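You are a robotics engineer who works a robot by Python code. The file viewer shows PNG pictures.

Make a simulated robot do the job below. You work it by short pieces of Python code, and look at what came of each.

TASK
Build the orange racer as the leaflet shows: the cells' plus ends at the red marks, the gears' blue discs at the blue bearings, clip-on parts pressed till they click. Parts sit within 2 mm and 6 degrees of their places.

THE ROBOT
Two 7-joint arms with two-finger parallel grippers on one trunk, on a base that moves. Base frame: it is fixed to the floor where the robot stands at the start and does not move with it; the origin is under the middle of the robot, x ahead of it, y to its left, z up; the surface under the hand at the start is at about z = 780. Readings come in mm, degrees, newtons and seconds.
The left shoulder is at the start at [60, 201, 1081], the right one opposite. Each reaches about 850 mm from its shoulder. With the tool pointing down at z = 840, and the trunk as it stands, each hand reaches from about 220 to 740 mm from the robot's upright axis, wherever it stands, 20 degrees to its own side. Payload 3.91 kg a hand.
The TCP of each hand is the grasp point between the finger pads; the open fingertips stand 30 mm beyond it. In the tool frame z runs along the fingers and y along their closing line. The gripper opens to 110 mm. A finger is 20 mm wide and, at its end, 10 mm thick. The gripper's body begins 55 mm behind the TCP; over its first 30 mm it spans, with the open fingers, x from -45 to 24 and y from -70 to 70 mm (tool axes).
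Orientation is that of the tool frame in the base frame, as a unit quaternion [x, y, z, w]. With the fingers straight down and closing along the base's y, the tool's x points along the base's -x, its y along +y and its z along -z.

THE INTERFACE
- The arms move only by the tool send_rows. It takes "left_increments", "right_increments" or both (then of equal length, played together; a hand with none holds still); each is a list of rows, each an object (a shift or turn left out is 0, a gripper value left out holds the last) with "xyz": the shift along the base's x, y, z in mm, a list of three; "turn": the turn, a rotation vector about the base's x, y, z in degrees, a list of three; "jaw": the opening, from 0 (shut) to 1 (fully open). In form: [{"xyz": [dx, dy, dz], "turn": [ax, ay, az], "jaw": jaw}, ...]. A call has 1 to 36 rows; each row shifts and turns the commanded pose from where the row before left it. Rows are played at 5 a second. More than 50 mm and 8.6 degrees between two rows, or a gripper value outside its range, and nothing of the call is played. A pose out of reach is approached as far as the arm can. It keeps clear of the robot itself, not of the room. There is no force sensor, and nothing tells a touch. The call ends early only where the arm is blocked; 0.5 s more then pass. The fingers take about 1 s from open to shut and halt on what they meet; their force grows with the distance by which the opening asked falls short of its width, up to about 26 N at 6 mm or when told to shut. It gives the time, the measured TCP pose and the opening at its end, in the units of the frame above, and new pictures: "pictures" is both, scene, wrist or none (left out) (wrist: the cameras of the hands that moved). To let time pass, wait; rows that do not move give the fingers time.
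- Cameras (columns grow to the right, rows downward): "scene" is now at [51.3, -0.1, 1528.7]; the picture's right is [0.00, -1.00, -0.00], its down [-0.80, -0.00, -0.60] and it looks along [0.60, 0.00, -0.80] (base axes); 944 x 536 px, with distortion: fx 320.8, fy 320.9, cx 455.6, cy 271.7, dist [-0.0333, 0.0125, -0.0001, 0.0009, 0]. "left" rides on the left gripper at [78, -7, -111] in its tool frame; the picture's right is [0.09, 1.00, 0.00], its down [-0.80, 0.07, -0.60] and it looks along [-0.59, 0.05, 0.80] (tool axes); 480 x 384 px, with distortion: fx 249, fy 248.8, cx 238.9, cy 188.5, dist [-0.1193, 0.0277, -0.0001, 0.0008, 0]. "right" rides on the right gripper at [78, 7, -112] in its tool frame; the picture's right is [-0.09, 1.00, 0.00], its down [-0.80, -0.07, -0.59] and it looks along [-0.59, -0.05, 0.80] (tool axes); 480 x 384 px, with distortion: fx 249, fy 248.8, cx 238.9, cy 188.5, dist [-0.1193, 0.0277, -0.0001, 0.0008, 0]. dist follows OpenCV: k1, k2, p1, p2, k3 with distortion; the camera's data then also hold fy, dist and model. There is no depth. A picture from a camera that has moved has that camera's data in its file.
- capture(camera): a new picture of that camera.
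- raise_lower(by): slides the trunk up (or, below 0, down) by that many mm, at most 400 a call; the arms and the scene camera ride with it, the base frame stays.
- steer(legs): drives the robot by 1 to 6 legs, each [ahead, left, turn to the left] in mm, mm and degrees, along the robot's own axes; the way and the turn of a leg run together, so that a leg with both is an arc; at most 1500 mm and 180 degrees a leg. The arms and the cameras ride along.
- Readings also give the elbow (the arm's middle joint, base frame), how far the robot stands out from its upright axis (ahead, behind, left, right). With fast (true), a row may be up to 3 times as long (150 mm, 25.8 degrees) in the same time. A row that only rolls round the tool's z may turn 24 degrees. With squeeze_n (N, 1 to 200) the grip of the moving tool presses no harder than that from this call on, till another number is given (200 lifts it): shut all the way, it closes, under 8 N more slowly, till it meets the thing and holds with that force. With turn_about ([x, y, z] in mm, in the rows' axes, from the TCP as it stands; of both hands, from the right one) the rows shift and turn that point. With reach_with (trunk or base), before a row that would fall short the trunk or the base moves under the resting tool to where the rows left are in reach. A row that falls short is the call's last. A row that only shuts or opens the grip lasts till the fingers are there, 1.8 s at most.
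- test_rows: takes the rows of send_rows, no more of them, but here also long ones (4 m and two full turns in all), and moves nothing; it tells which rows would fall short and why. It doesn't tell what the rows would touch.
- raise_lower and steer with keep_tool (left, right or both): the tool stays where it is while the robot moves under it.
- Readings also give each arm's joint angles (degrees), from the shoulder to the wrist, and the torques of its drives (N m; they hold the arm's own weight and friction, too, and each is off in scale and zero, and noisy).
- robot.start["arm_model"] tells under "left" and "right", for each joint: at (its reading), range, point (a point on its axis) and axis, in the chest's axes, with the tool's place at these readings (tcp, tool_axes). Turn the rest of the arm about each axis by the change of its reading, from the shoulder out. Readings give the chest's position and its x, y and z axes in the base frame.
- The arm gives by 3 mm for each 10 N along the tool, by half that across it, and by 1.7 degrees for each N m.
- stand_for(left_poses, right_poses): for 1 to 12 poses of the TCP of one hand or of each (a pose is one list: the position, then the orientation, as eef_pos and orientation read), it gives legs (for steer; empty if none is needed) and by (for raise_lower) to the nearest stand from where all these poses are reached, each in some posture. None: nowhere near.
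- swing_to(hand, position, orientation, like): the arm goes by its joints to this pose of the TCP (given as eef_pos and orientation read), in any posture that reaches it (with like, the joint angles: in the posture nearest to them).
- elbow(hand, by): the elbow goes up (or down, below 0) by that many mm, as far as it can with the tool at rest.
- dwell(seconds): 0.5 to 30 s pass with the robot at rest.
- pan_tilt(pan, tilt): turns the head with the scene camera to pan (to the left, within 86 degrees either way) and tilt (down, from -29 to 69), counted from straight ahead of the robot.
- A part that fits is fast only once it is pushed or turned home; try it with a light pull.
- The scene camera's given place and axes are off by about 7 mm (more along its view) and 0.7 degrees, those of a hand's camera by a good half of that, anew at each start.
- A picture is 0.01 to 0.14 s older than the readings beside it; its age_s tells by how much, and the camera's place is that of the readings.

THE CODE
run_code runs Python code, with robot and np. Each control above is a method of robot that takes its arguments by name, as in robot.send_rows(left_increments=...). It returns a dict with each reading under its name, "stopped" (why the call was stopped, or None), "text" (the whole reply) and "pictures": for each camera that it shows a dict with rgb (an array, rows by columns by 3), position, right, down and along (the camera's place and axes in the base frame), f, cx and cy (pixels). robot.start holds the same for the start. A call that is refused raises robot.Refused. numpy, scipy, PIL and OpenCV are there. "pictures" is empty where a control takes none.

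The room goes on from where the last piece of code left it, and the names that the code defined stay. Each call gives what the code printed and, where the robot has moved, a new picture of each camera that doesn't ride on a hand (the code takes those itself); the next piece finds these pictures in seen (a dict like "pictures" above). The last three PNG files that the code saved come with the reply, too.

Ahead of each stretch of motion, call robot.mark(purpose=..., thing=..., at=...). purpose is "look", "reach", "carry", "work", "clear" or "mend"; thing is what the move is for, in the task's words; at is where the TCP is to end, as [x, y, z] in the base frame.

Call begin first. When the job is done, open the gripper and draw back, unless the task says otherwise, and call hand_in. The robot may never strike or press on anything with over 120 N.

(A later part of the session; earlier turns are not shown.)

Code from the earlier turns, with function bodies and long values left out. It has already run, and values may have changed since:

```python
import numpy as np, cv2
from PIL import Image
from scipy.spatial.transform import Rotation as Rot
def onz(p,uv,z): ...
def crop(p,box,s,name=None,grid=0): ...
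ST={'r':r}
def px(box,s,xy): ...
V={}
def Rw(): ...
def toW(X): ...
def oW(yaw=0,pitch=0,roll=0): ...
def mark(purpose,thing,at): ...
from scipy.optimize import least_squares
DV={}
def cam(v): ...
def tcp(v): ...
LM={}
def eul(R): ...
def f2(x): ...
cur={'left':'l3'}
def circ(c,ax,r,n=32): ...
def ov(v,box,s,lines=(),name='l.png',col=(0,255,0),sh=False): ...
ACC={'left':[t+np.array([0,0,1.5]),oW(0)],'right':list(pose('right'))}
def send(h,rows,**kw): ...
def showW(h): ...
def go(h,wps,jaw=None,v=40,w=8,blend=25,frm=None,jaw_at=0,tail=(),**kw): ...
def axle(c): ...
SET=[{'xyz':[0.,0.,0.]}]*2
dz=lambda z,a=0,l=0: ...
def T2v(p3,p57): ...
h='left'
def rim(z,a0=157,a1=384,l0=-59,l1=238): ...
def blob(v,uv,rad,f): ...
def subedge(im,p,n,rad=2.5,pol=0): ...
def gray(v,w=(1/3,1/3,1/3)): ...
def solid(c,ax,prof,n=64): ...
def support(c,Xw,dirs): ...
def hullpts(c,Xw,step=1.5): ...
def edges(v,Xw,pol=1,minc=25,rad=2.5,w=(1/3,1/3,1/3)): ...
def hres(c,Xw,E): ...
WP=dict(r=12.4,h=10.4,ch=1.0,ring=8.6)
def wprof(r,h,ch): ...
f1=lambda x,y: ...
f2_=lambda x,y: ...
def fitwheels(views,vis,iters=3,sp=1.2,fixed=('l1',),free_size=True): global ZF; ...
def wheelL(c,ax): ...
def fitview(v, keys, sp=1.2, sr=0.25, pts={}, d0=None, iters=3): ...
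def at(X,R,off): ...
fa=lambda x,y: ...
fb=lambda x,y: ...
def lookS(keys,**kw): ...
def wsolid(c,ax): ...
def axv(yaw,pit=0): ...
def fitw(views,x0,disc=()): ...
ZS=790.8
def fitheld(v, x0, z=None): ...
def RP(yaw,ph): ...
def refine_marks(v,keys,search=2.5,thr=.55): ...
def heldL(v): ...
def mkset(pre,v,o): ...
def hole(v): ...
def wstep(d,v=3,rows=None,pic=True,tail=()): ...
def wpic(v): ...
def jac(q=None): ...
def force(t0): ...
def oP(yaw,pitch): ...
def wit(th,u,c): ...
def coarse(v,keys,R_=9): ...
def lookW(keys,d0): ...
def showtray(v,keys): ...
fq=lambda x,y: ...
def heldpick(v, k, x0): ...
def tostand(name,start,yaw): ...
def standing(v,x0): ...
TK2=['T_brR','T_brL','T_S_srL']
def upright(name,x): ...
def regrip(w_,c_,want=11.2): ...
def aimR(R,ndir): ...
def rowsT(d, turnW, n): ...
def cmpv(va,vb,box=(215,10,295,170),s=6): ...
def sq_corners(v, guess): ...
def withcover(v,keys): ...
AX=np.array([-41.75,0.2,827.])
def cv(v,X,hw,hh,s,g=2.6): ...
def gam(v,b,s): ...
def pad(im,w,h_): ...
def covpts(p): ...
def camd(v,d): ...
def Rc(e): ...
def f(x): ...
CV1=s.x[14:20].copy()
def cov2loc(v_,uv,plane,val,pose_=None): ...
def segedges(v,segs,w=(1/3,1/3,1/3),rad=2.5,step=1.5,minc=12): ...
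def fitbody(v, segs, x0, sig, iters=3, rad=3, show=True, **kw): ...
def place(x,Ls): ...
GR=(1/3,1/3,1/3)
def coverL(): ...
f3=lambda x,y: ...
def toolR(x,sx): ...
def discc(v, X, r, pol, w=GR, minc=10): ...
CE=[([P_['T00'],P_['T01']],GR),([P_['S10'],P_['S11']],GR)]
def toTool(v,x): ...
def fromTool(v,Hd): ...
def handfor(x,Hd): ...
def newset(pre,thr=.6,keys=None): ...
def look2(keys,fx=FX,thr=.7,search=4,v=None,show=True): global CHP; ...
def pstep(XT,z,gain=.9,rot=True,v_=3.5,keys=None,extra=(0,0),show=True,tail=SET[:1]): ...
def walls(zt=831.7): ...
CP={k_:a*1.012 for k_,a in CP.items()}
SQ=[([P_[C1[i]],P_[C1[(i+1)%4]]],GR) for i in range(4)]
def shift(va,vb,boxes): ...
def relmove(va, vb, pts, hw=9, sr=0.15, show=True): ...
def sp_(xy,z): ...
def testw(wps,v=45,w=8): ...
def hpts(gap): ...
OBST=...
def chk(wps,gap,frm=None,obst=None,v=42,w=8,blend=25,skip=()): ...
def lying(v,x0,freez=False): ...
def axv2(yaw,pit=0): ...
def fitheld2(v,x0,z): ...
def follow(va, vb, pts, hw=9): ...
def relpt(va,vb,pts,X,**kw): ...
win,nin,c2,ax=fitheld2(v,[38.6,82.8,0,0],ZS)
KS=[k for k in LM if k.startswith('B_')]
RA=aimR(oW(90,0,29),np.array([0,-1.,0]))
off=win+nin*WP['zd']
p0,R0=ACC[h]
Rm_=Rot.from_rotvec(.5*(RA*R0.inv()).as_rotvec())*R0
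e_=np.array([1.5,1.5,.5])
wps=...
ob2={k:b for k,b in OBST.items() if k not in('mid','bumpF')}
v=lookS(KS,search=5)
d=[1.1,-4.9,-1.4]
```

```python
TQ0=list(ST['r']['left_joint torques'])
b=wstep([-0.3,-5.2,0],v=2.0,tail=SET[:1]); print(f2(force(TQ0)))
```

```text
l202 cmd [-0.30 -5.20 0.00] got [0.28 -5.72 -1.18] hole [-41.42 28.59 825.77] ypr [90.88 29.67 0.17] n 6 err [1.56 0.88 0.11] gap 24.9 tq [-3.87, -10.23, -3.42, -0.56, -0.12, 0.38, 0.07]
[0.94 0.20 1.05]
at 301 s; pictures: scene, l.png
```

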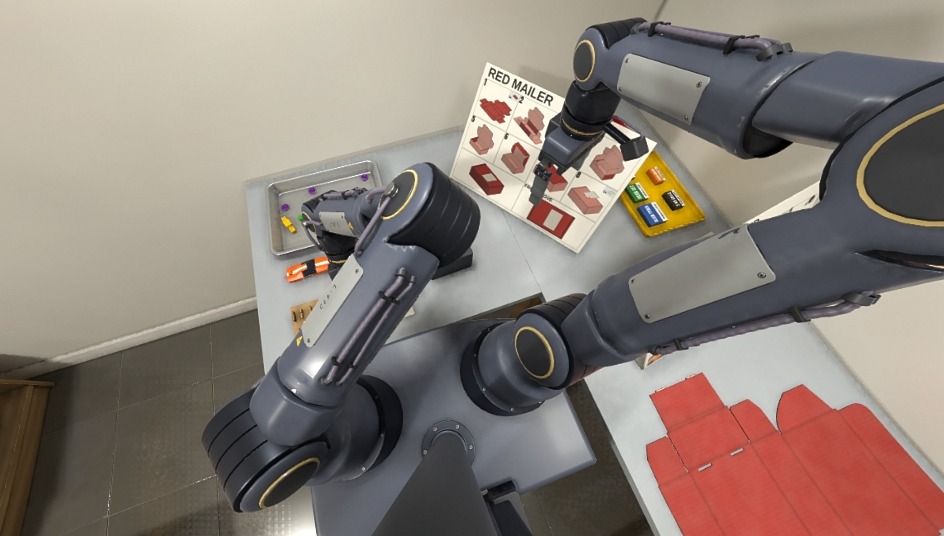

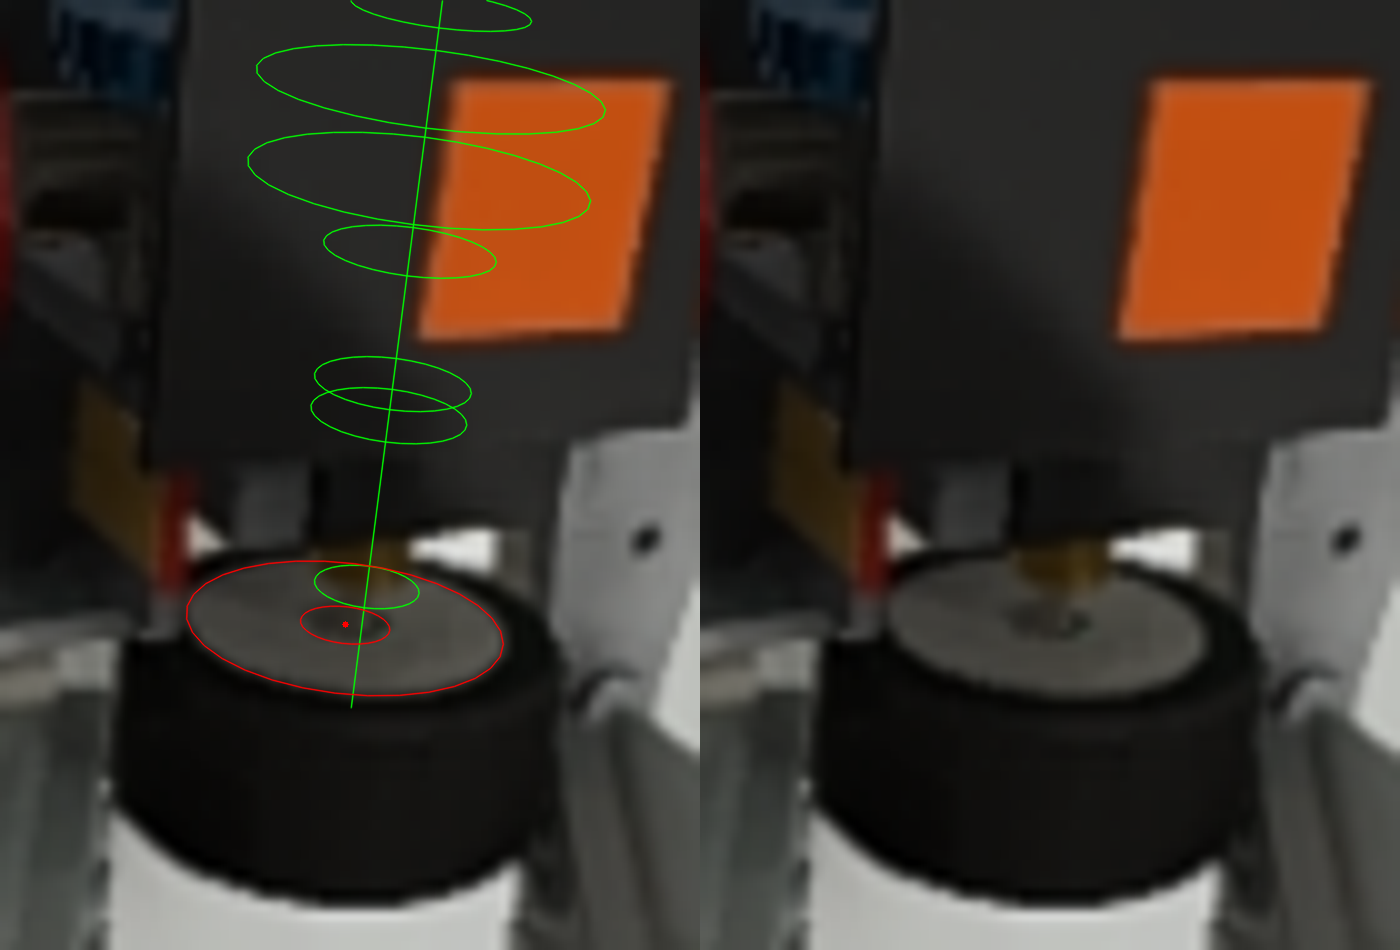

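```python
b=wstep([-0.4,-7.4,0.5],v=2.5,tail=SET[:1]); print(f2(force(TQ0)))
```

```text
l203 cmd [-0.40 -7.40 0.50] got [-0.22 -1.73 -0.43] hole [-41.64 26.86 825.34] ypr [90.74 29.63 0.24] n 6 err [1.77 6.49 -0.79] gap 24.9 tq [-5.96, -11.39, -1.68, -4.26, 1.34, 1.76, 0.0]
[1.15 -8.73 3.65]
at 302 s; pictures: scene, l.png
```

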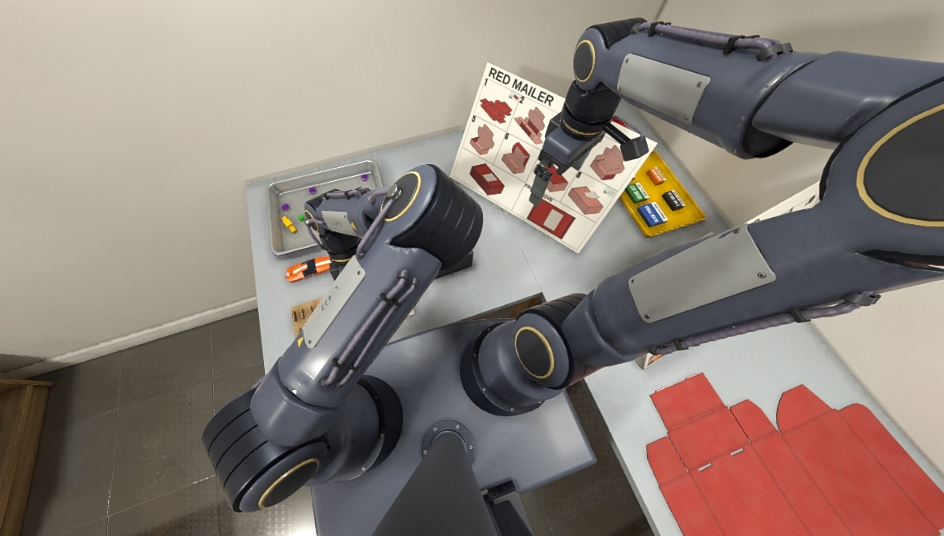

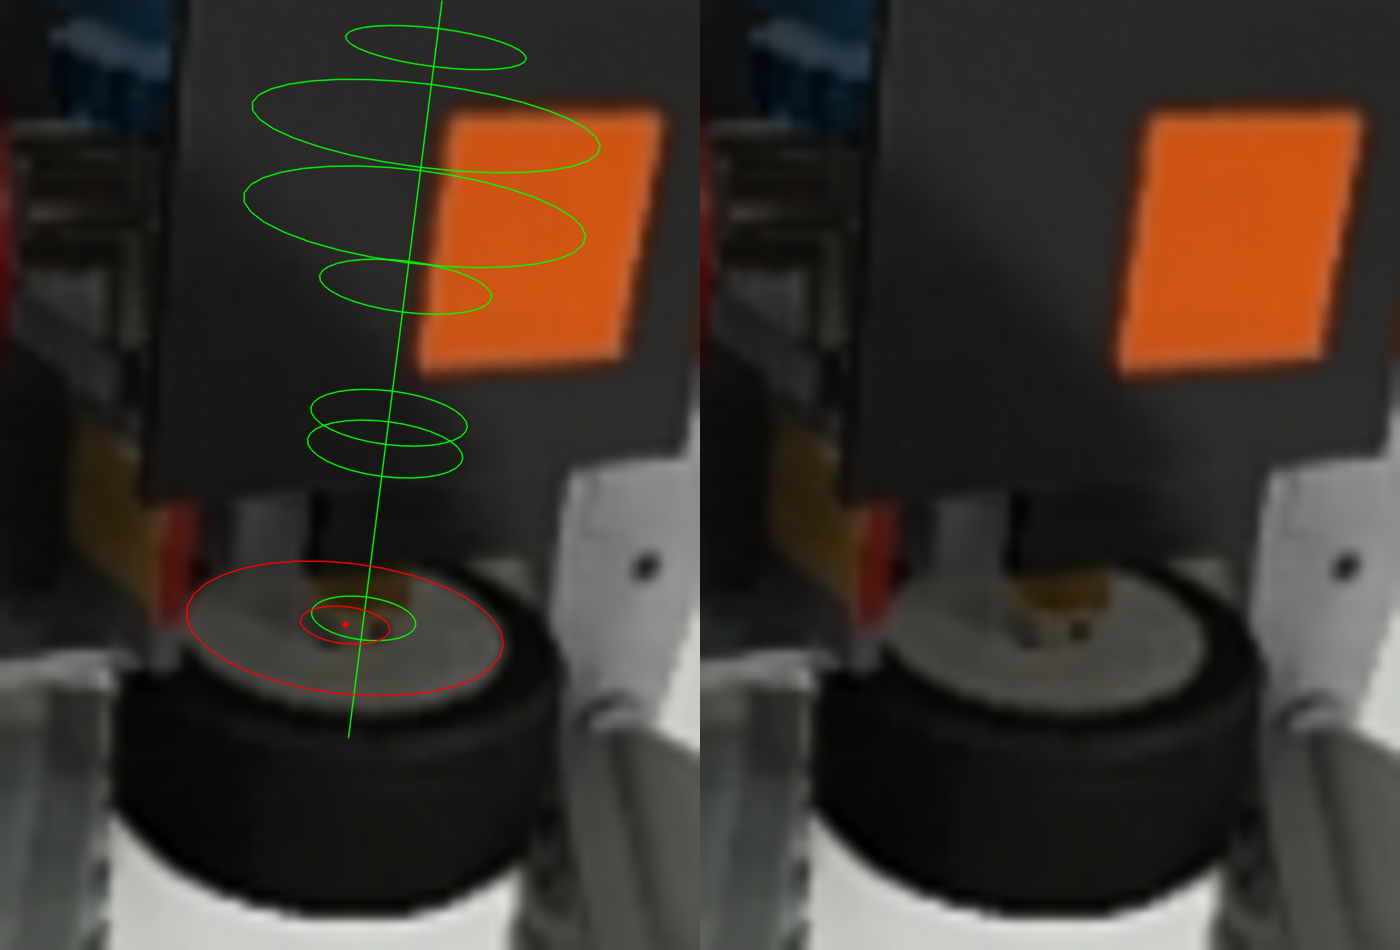

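```python
def ovg(v,box,s,lines):
    V['tmp']=dict(V[v]); V['tmp']['rgb']=np.clip(255*(V[v]['f32']/255)**.6*1.3,0,255).astype(np.uint8); DV['tmp']=DV[v]
    return ov('tmp',box,s,lines,None)
ims=[ovg(k,(222,112,266,152),11,[]) for k in('l133','l134','l135')]+[ovg(k,(222,112,266,152),11,[]) for k in('l201','l202','l203')]
Image.fromarray(np.vstack([np.hstack(ims[:3]),np.hstack(ims[3:])])).save('l.png')
ims=[ovg(k,(180,10,310,170),5,axle(AX)) for k in('l134','l203')]
Image.fromarray(np.hstack(ims)).save('m.png')
```

```text
at 302 s; pictures: l.png, m.png
```

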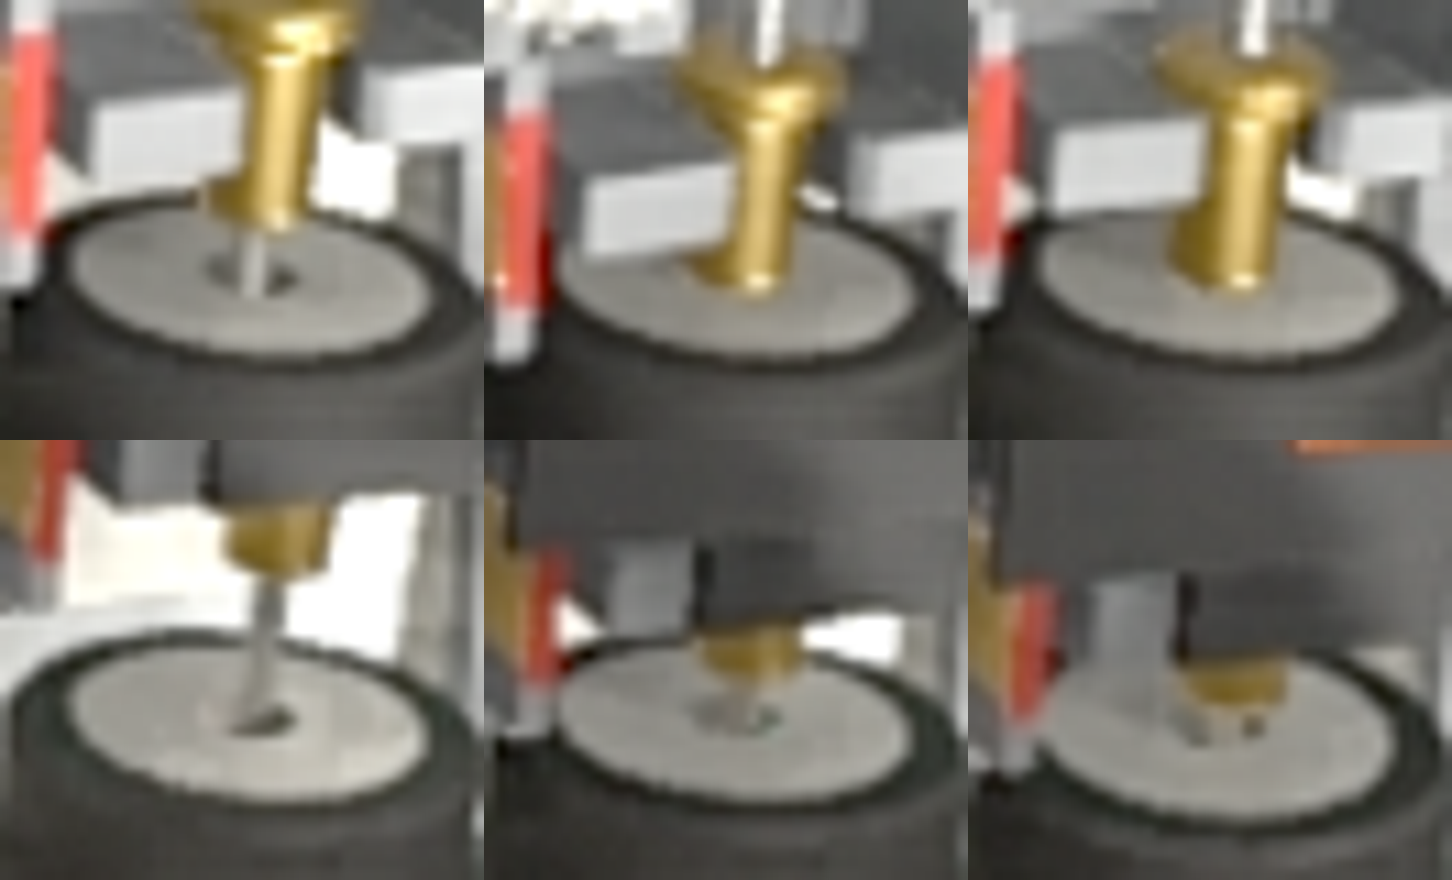

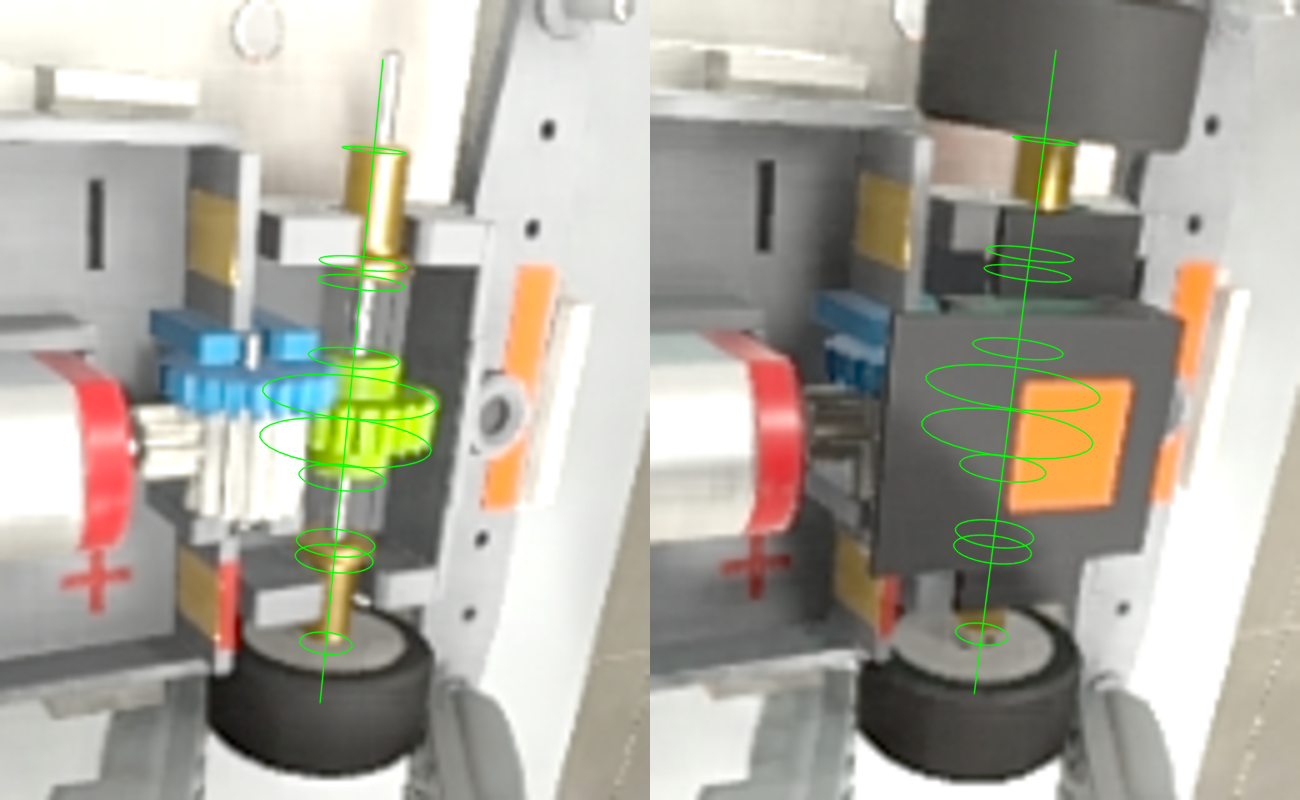

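```python
def refit(v,w0,n0,show=True,skip=None,sz=.35):
    t,R_=tcp(v); c=cam(v); w0=np.array(w0,float)
    def g(x):
        n=Rot.from_rotvec([0,x[3],x[4]],degrees=True).apply(n0); return toW(t+R_.apply(x[:3])),Rw().inv().apply(R_.apply(n)),n
    x=np.r_[w0,0,0]
    for it in range(4):
        c_,n,_=g(x); E=edges(v,wsolid(c_,n),minc=25,rad=3); D=edges(v,circ(c_+n*WP['zd'],n,WP['rd']),pol=-1,minc=14,rad=3)
        ke=(E[1][:,1]>.45); E=(E[0][ke],E[1][ke]); kd=(D[1][:,1]>-.3); D=(D[0][kd],D[1][kd])
        def f(x):
            c_,n,_=g(x); return np.concatenate([hres(c,wsolid(c_,n),E),hres(c,circ(c_+n*WP['zd'],n,WP['rd'],64),D),(x[:3]-w0)/[3,.5,sz]*.5,x[3:]/[20,3]])
        s=least_squares(f,x,loss='soft_l1',f_scale=.3);x=s.x
    c_,n,nt=g(x)
    if show: print(v,'win',f2(x[:3]),'tilt',f2(x[3:]),'n',len(E[0]),len(D[0]),'cost',round(s.cost,2),'hole',f2(c_+n*WP['zd']),'axis',n.round(3).tolist())
    return x[:3],nt
for k in('l200','l202','l203'): w,n=refit(k,win,nin)
t,R_=tcp('l203'); c_=toW(t+R_.apply(w)); nn=Rw().inv().apply(R_.apply(n))
Image.fromarray(np.hstack([ovg('l203',(215,110,280,172),11,L) for L in([],wheelL(c_,nn)+[circ(c_+nn*WP['zd'],nn,WP['rd']),circ(c_+nn*WP['zd'],nn,2.6)])])).save('l.png')
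```

```text
l200 win [10.20 0.13 27.38] tilt [-0.94 -0.23] n 29 25 cost 0.21 hole [-43.35 38.77 828.39] axis [-0.014, -1.0, -0.024]
l202 win [10.17 0.17 27.39] tilt [-1.19 -0.25] n 29 25 cost 0.42 hole [-41.50 28.77 825.68] axis [-0.001, -1.0, -0.027]
l203 win [9.86 0.09 27.36] tilt [2.21 -0.34] n 31 25 cost 0.34 hole [-41.46 27.35 825.53] axis [0.027, -0.999, 0.023]
at 302 s; pictures: l.png
```

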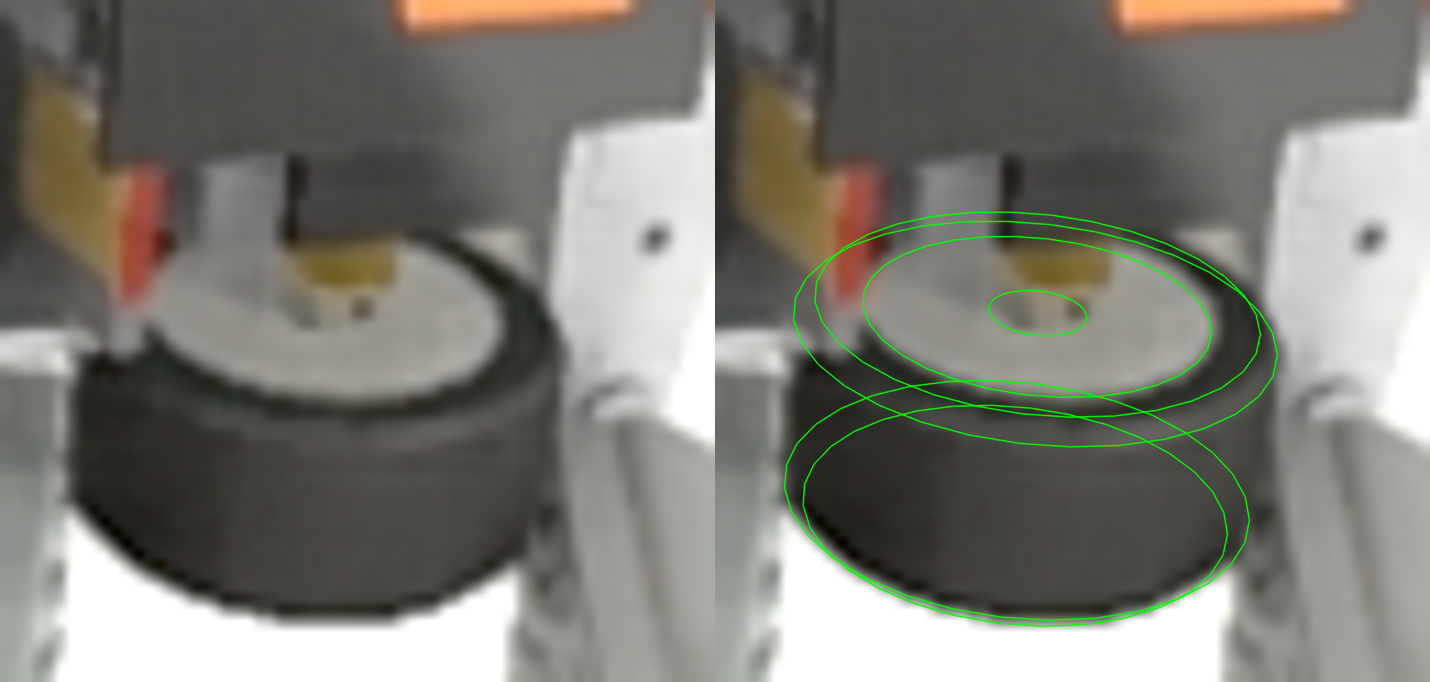

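```python
send(h,[dz(0.3,-0.1,5.6)]); b=wstep([-0.7,0.6,0.7],tail=SET[:1],pic=False); print(f2(force(TQ0))); w,n=refit(cur[h],win,nin)
t,R_=tcp(cur[h]); c_=toW(t+R_.apply(w)); nn=Rw().inv().apply(R_.apply(n))
Image.fromarray(np.hstack([ovg(cur[h],(215,110,280,172),11,L) for L in([],axle(AX)+[circ(c_+nn*WP['zd'],nn,WP['rd']),circ(c_+nn*WP['zd'],nn,2.6)])])).save('l.png')
```

```text
l204 cmd [-0.70 0.60 0.70] got [-0.57 0.59 1.40] hole [-42.21 27.45 826.74] ypr [90.40 29.55 -0.35] n 7 err [1.98 1.08 -0.52] gap 24.9 tq [-3.84, -10.07, -3.33, -0.58, -0.15, 0.51, -0.01]
[0.47 0.09 1.11]
l204 win [9.85 0.11 27.37] tilt [2.44 -0.50] n 30 25 cost 0.24 hole [-42.02 27.95 826.94] axis [0.03, -0.999, 0.034]
at 303 s; pictures: scene, l.png
```

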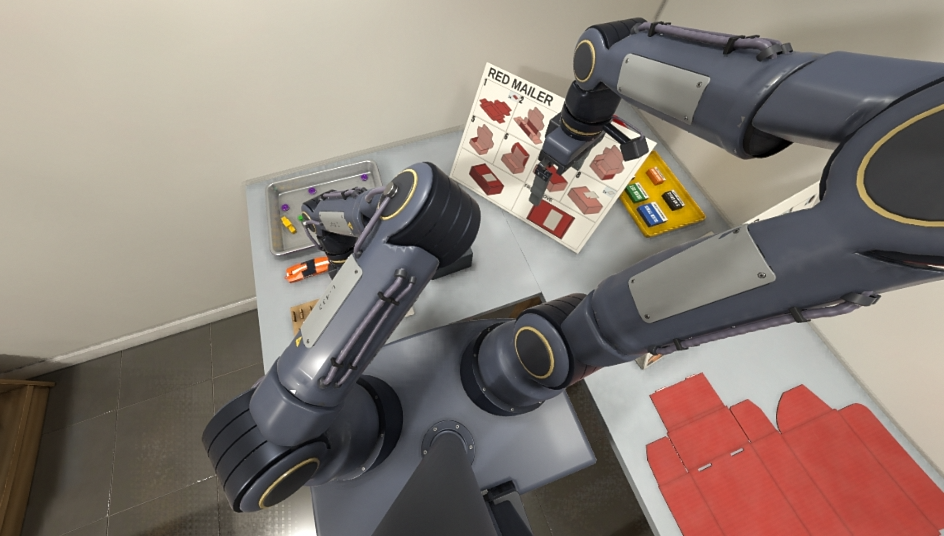

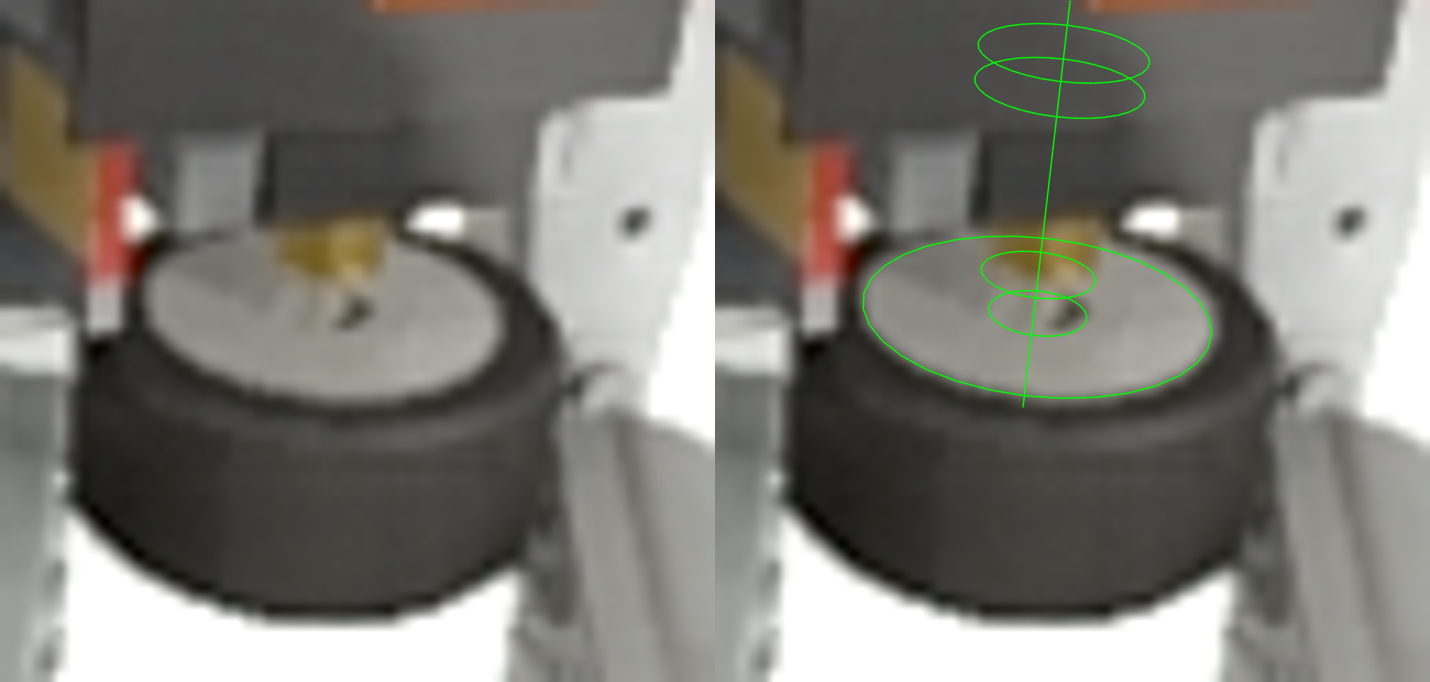

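```python
win,nin=w,n; TQ0=list(ST['r']['left_joint torques'])
print(Rot.from_rotvec([2,0,-.8],degrees=True).apply(nn))
d=[-0.15,-3.6,0.5]; b=wstep(d,rows=rowsT(d,[2,0,-.8],2),tail=SET[:1],pic=False); print(f2(force(TQ0))); w,n=refit(cur[h],win,nin)
t,R_=tcp(cur[h]); c_=toW(t+R_.apply(w)); nn=Rw().inv().apply(R_.apply(n))
Image.fromarray(np.hstack([ovg(cur[h],(210,110,275,172),11,L) for L in([],axle(AX)+[circ(c_+nn*WP['zd'],nn,WP['rd']),circ(c_+nn*WP['zd'],nn,2.6)])])).save('l.png')
```

```text
[ 0. -1. -0.]
l205 cmd [-0.15 -3.60 0.50] got [-0.16 -1.96 -0.70] hole [-42.19 25.99 826.24] ypr [90.31 29.49 2.24] n 6 err [2.10 2.48 -1.65] gap 24.9 tq [-3.98, -10.39, -3.36, -2.36, 0.38, 0.15, 0.12]
[2.72 -1.63 -0.73]
l205 win [9.86 0.18 27.37] tilt [0.02 -0.21] n 30 26 cost 0.23 hole [-42.22 25.98 826.27] axis [0.01, -1.0, -0.007]
at 304 s; pictures: scene, l.png
```

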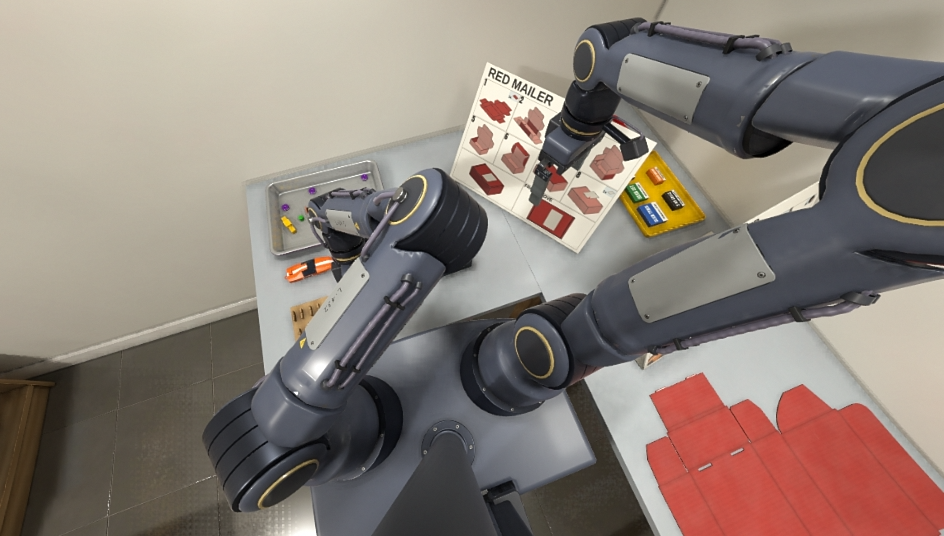

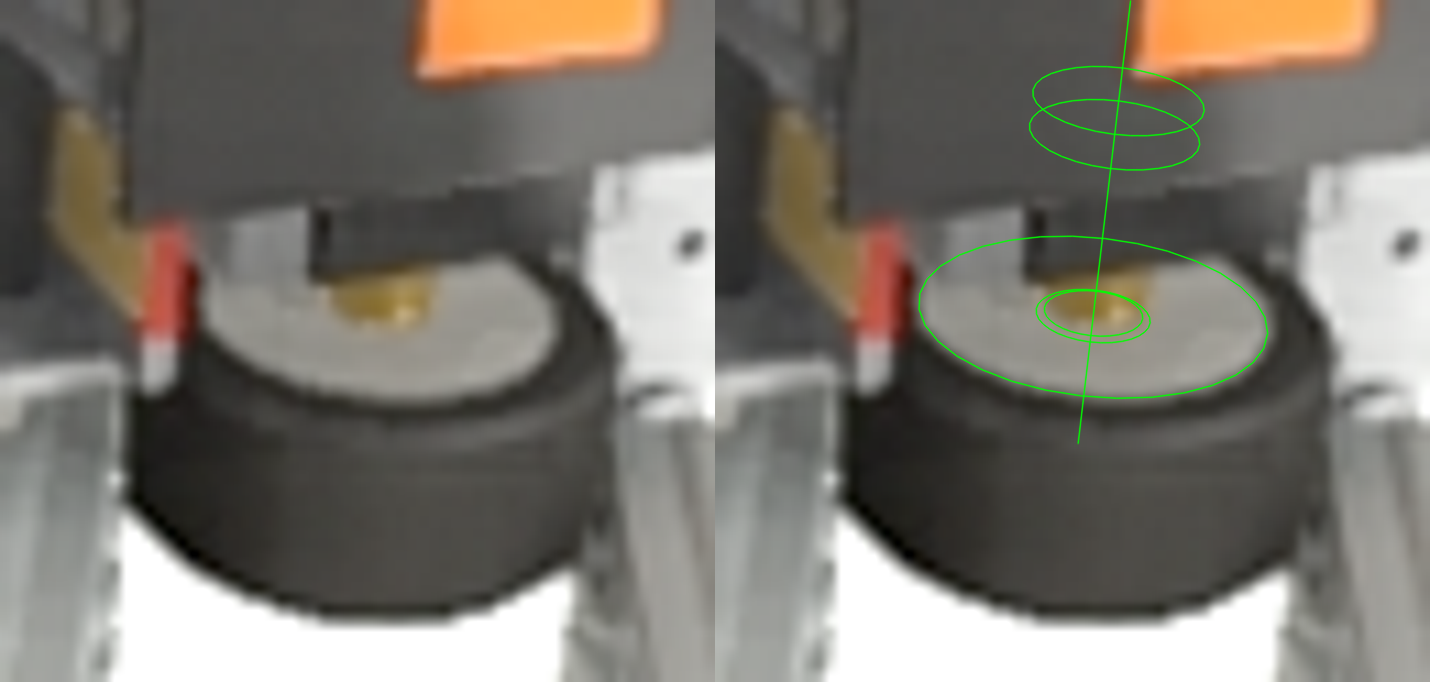

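```python
b=wstep([-0.1,-4.2,0.4],v=2.2,tail=SET[:1],pic=False); print(f2(force(TQ0))); w,n=refit(cur[h],win,nin); vp=cur[h]
t,R_=tcp(cur[h]); c_=toW(t+R_.apply(w)); nn=Rw().inv().apply(R_.apply(n))
Image.fromarray(np.hstack([ovg(k,(210,110,275,172),11,[]) for k in('l205',vp)])).save('l.png')
```

```text
l206 cmd [-0.10 -4.20 0.40] got [0.16 -0.29 -0.34] hole [-42.03 25.70 825.91] ypr [89.93 29.59 2.81] n 7 err [2.56 6.03 -2.28] gap 24.9 tq [-5.86, -11.4, -2.14, -5.99, 1.75, 1.02, 0.21]
[4.02 -9.30 1.11]
l206 win [9.86 0.17 27.37] tilt [-0.01 -0.13] n 29 26 cost 0.27 hole [-42.07 25.70 825.93] axis [-0.003, -1.0, -0.015]
at 305 s; pictures: scene, l.png
```

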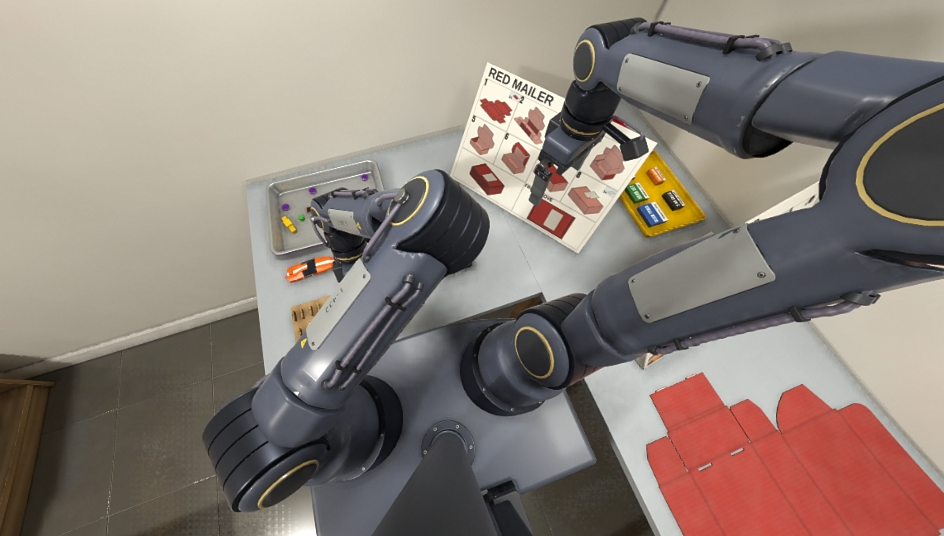

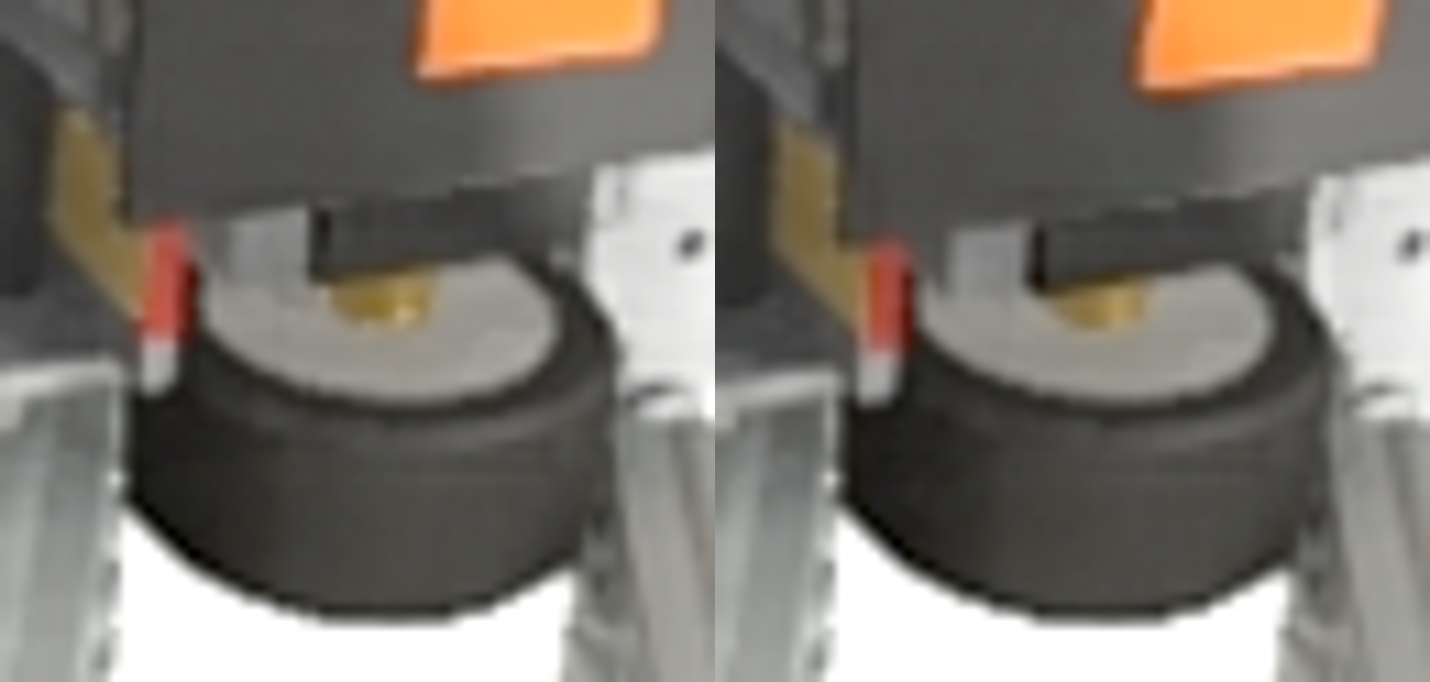

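```python
b=wstep([0,8.0,0],v=4,tail=SET[:1],pic=False); print(f2(force(TQ0))); w,n=refit(cur[h],win,nin); vq=cur[h]
print(toW(V[vp]['tcp']),toW(V[vq]['tcp']))
Image.fromarray(np.hstack([ovg(k,(175,10,310,172),5,[]) for k in(vp,vq)])).save('l.png')
```

```text
l207 cmd [0.00 8.00 0.00] got [-0.51 0.91 0.33] hole [-42.54 26.61 826.23] ypr [91.24 28.77 2.52] n 6 err [1.33 -0.62 -1.82] gap 24.9 tq [-3.05, -10.12, -3.94, -1.49, -0.15, -0.15, 0.12]
[2.64 1.23 -0.75]
l207 win [9.82 0.15 27.36] tilt [-0.84 -0.14] n 30 26 cost 0.21 hole [-42.60 26.65 826.19] axis [0.015, -1.0, -0.023]
[-29.5  40.7 854.1] [-29.6  43.6 853.4]
at 305 s; pictures: scene, l.png
```

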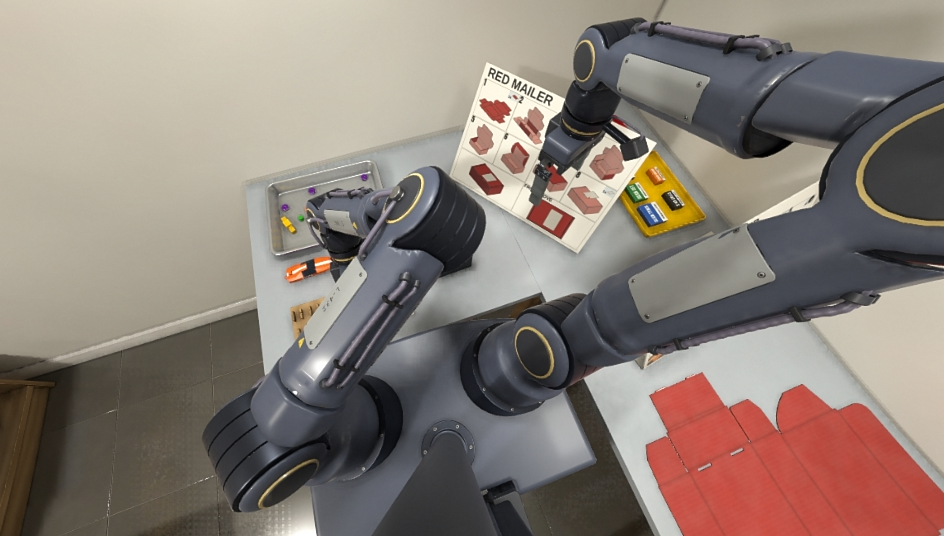

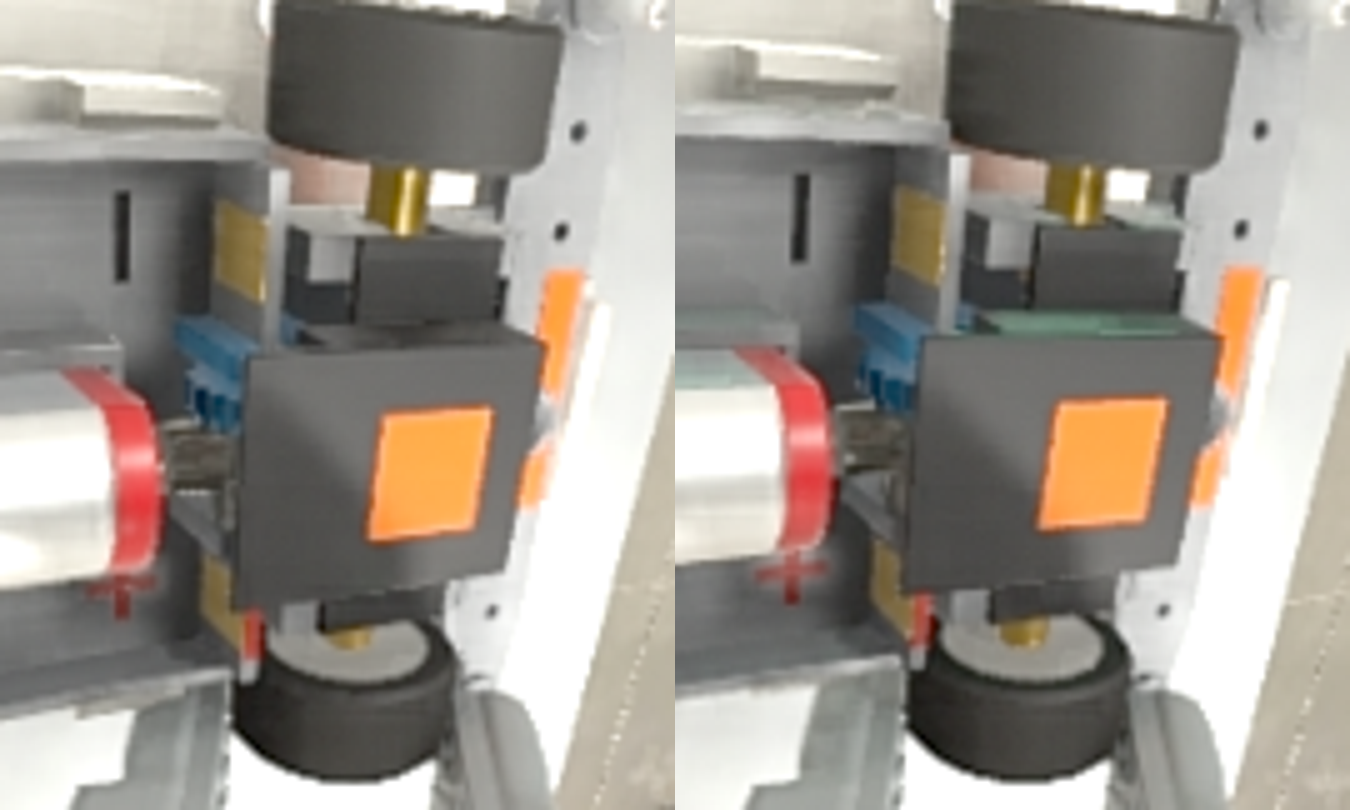

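```python
DV['l175']=np.zeros(6)
x0=CV1+[0,0,0,0,0,0]; uv=px((0,0),3,(722,423)); X=toW(onz(cam('l175'),[uv],789)[0]); print(X)
x=fitbody('l175',SQ,np.r_[X,CV1[3:]],[3,3,3,3,.5,.5]); 
segs=SQ+[(np.array(s[0])*1.012,s[1]) for s in CE]+[([(CP['x0'],s*CP['w'],0),(CP['f0'],s*CP['w'],0)],GR) for s in(1,-1)]
x=fitbody('l175',segs,x,[3,3,4,3,.5,.5]); CVR=x.copy()
Image.fromarray(np.hstack([ovg('l175',(205,100,280,165),9,L) for L in([],place(x,coverL()))])).save('l.png')
Image.fromarray(np.hstack([ovg('l176',(135,5,225,90),8,[]),np.array(crop(V['l191'],(160,180,250,265),8))])).save('m.png')
```

```text
[265.7  55.9 789. ]
fit [265.71 55.30 790.27 54.08 -6.21 -0.06] rms 0.1 38
fit [264.60 53.50 792.69 54.50 -3.23 -0.07] rms 0.44 93
at 305 s; pictures: l.png, m.png
```

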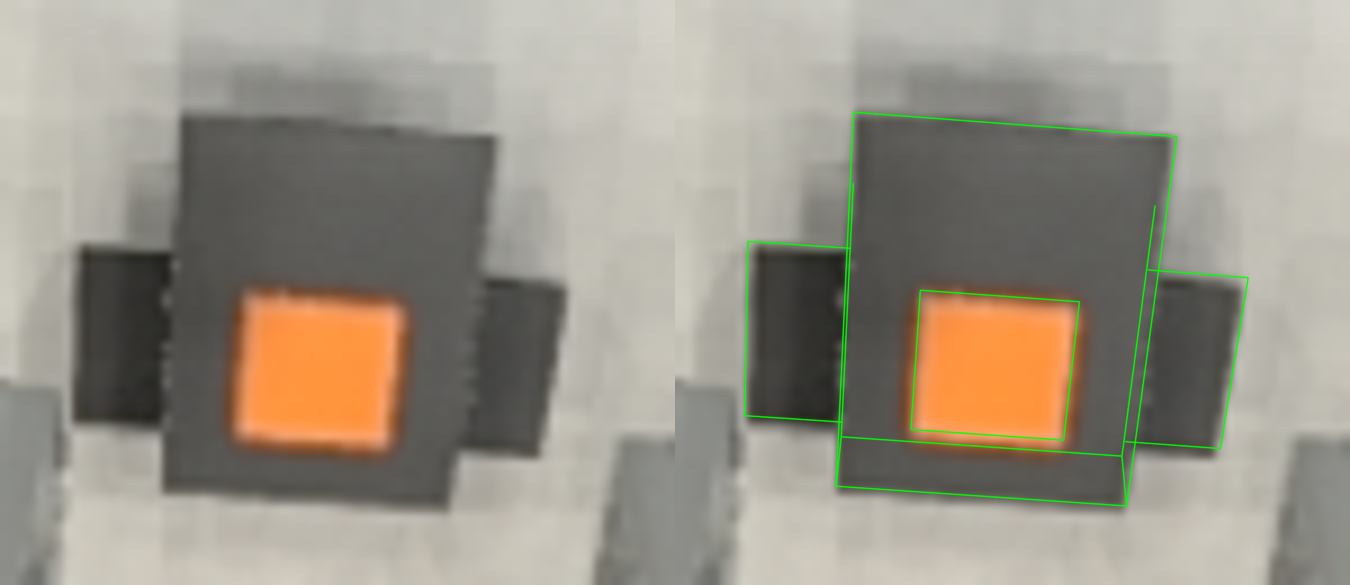

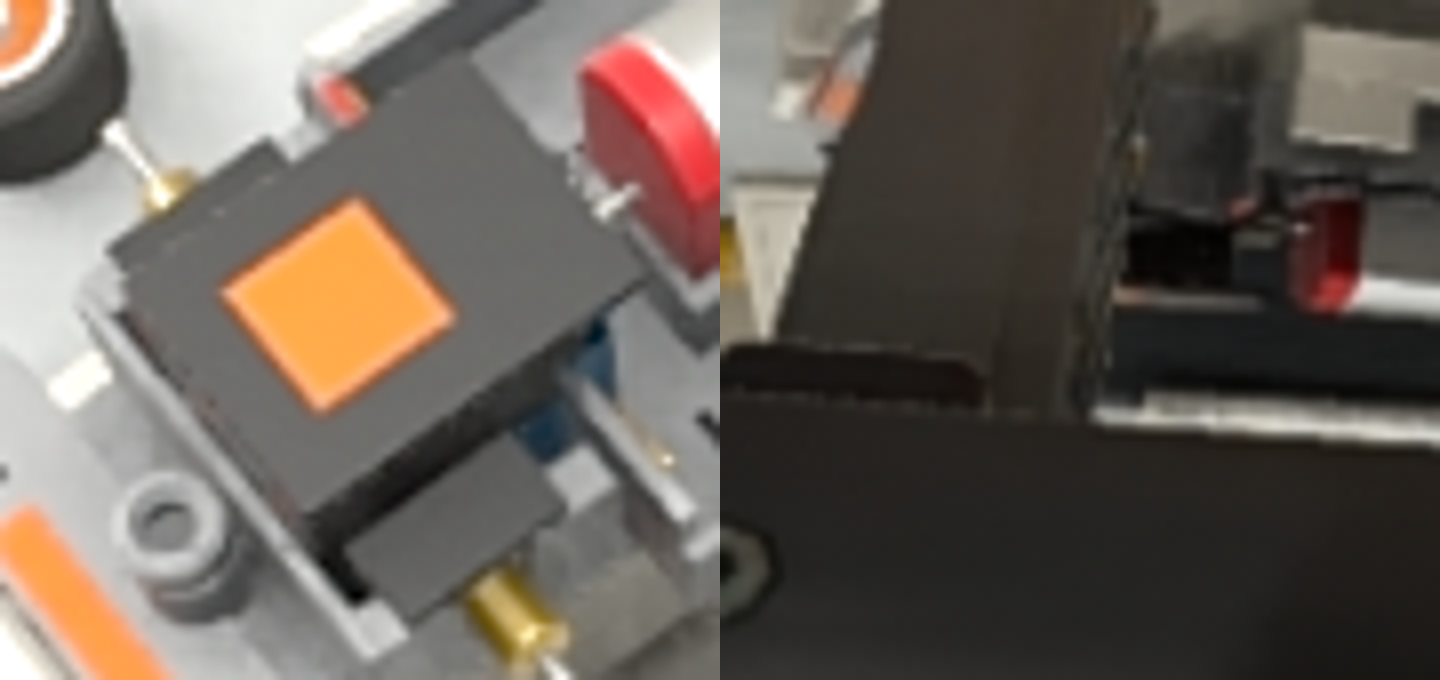

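```python
w_=CP['w']
CR=SQ+[([(CP['x1'],-w_,0),(CP['x1'],w_,0)],GR)]+[([(CP['x0']+1,s*w_,0),(CP['f0']-3,s*w_,0)],GR) for s in(1,-1)]
FL=[([(CP['f0'],s*CP['fw'],-CP['fz']),(CP['f1'],s*CP['fw'],-CP['fz'])],GR) for s in(1,-1)]+[([(CP['f1'],s*(w_+2),-CP['fz']),(CP['f1'],s*CP['fw'],-CP['fz'])],GR) for s in(1,-1)]
x=fitbody('l175',CR+FL,[265.7,55.3,790.3,54.1,-6.1,0],[3,3,4,3,.3,.3]); CVR=x.copy()
for tk in (1,1.5,2,2.5): print(tk,end=' '); fitbody('l175',CR+FL+[([(CP['x0'],-w_,-tk),(CP['x0'],w_,-tk)],GR)],x,[3,3,4,3,.3,.3])
Image.fromarray(np.hstack([ovg('l175',(205,100,280,165),9,L) for L in([],place(x,coverL()))])).save('l.png')
```

```text
fit [265.51 54.95 790.83 54.38 -5.68 -0.01] rms 0.12 107
1 fit [265.30 54.61 791.35 54.36 -5.84 -0.01] rms 0.16 129
1.5 fit [265.43 54.82 791.04 54.36 -5.62 0.00] rms 0.14 129
2 fit [265.56 55.03 790.74 54.36 -5.39 0.01] rms 0.13 129
2.5 fit [265.68 55.21 790.50 54.37 -5.08 0.02] rms 0.15 129
at 305 s; pictures: l.png
```

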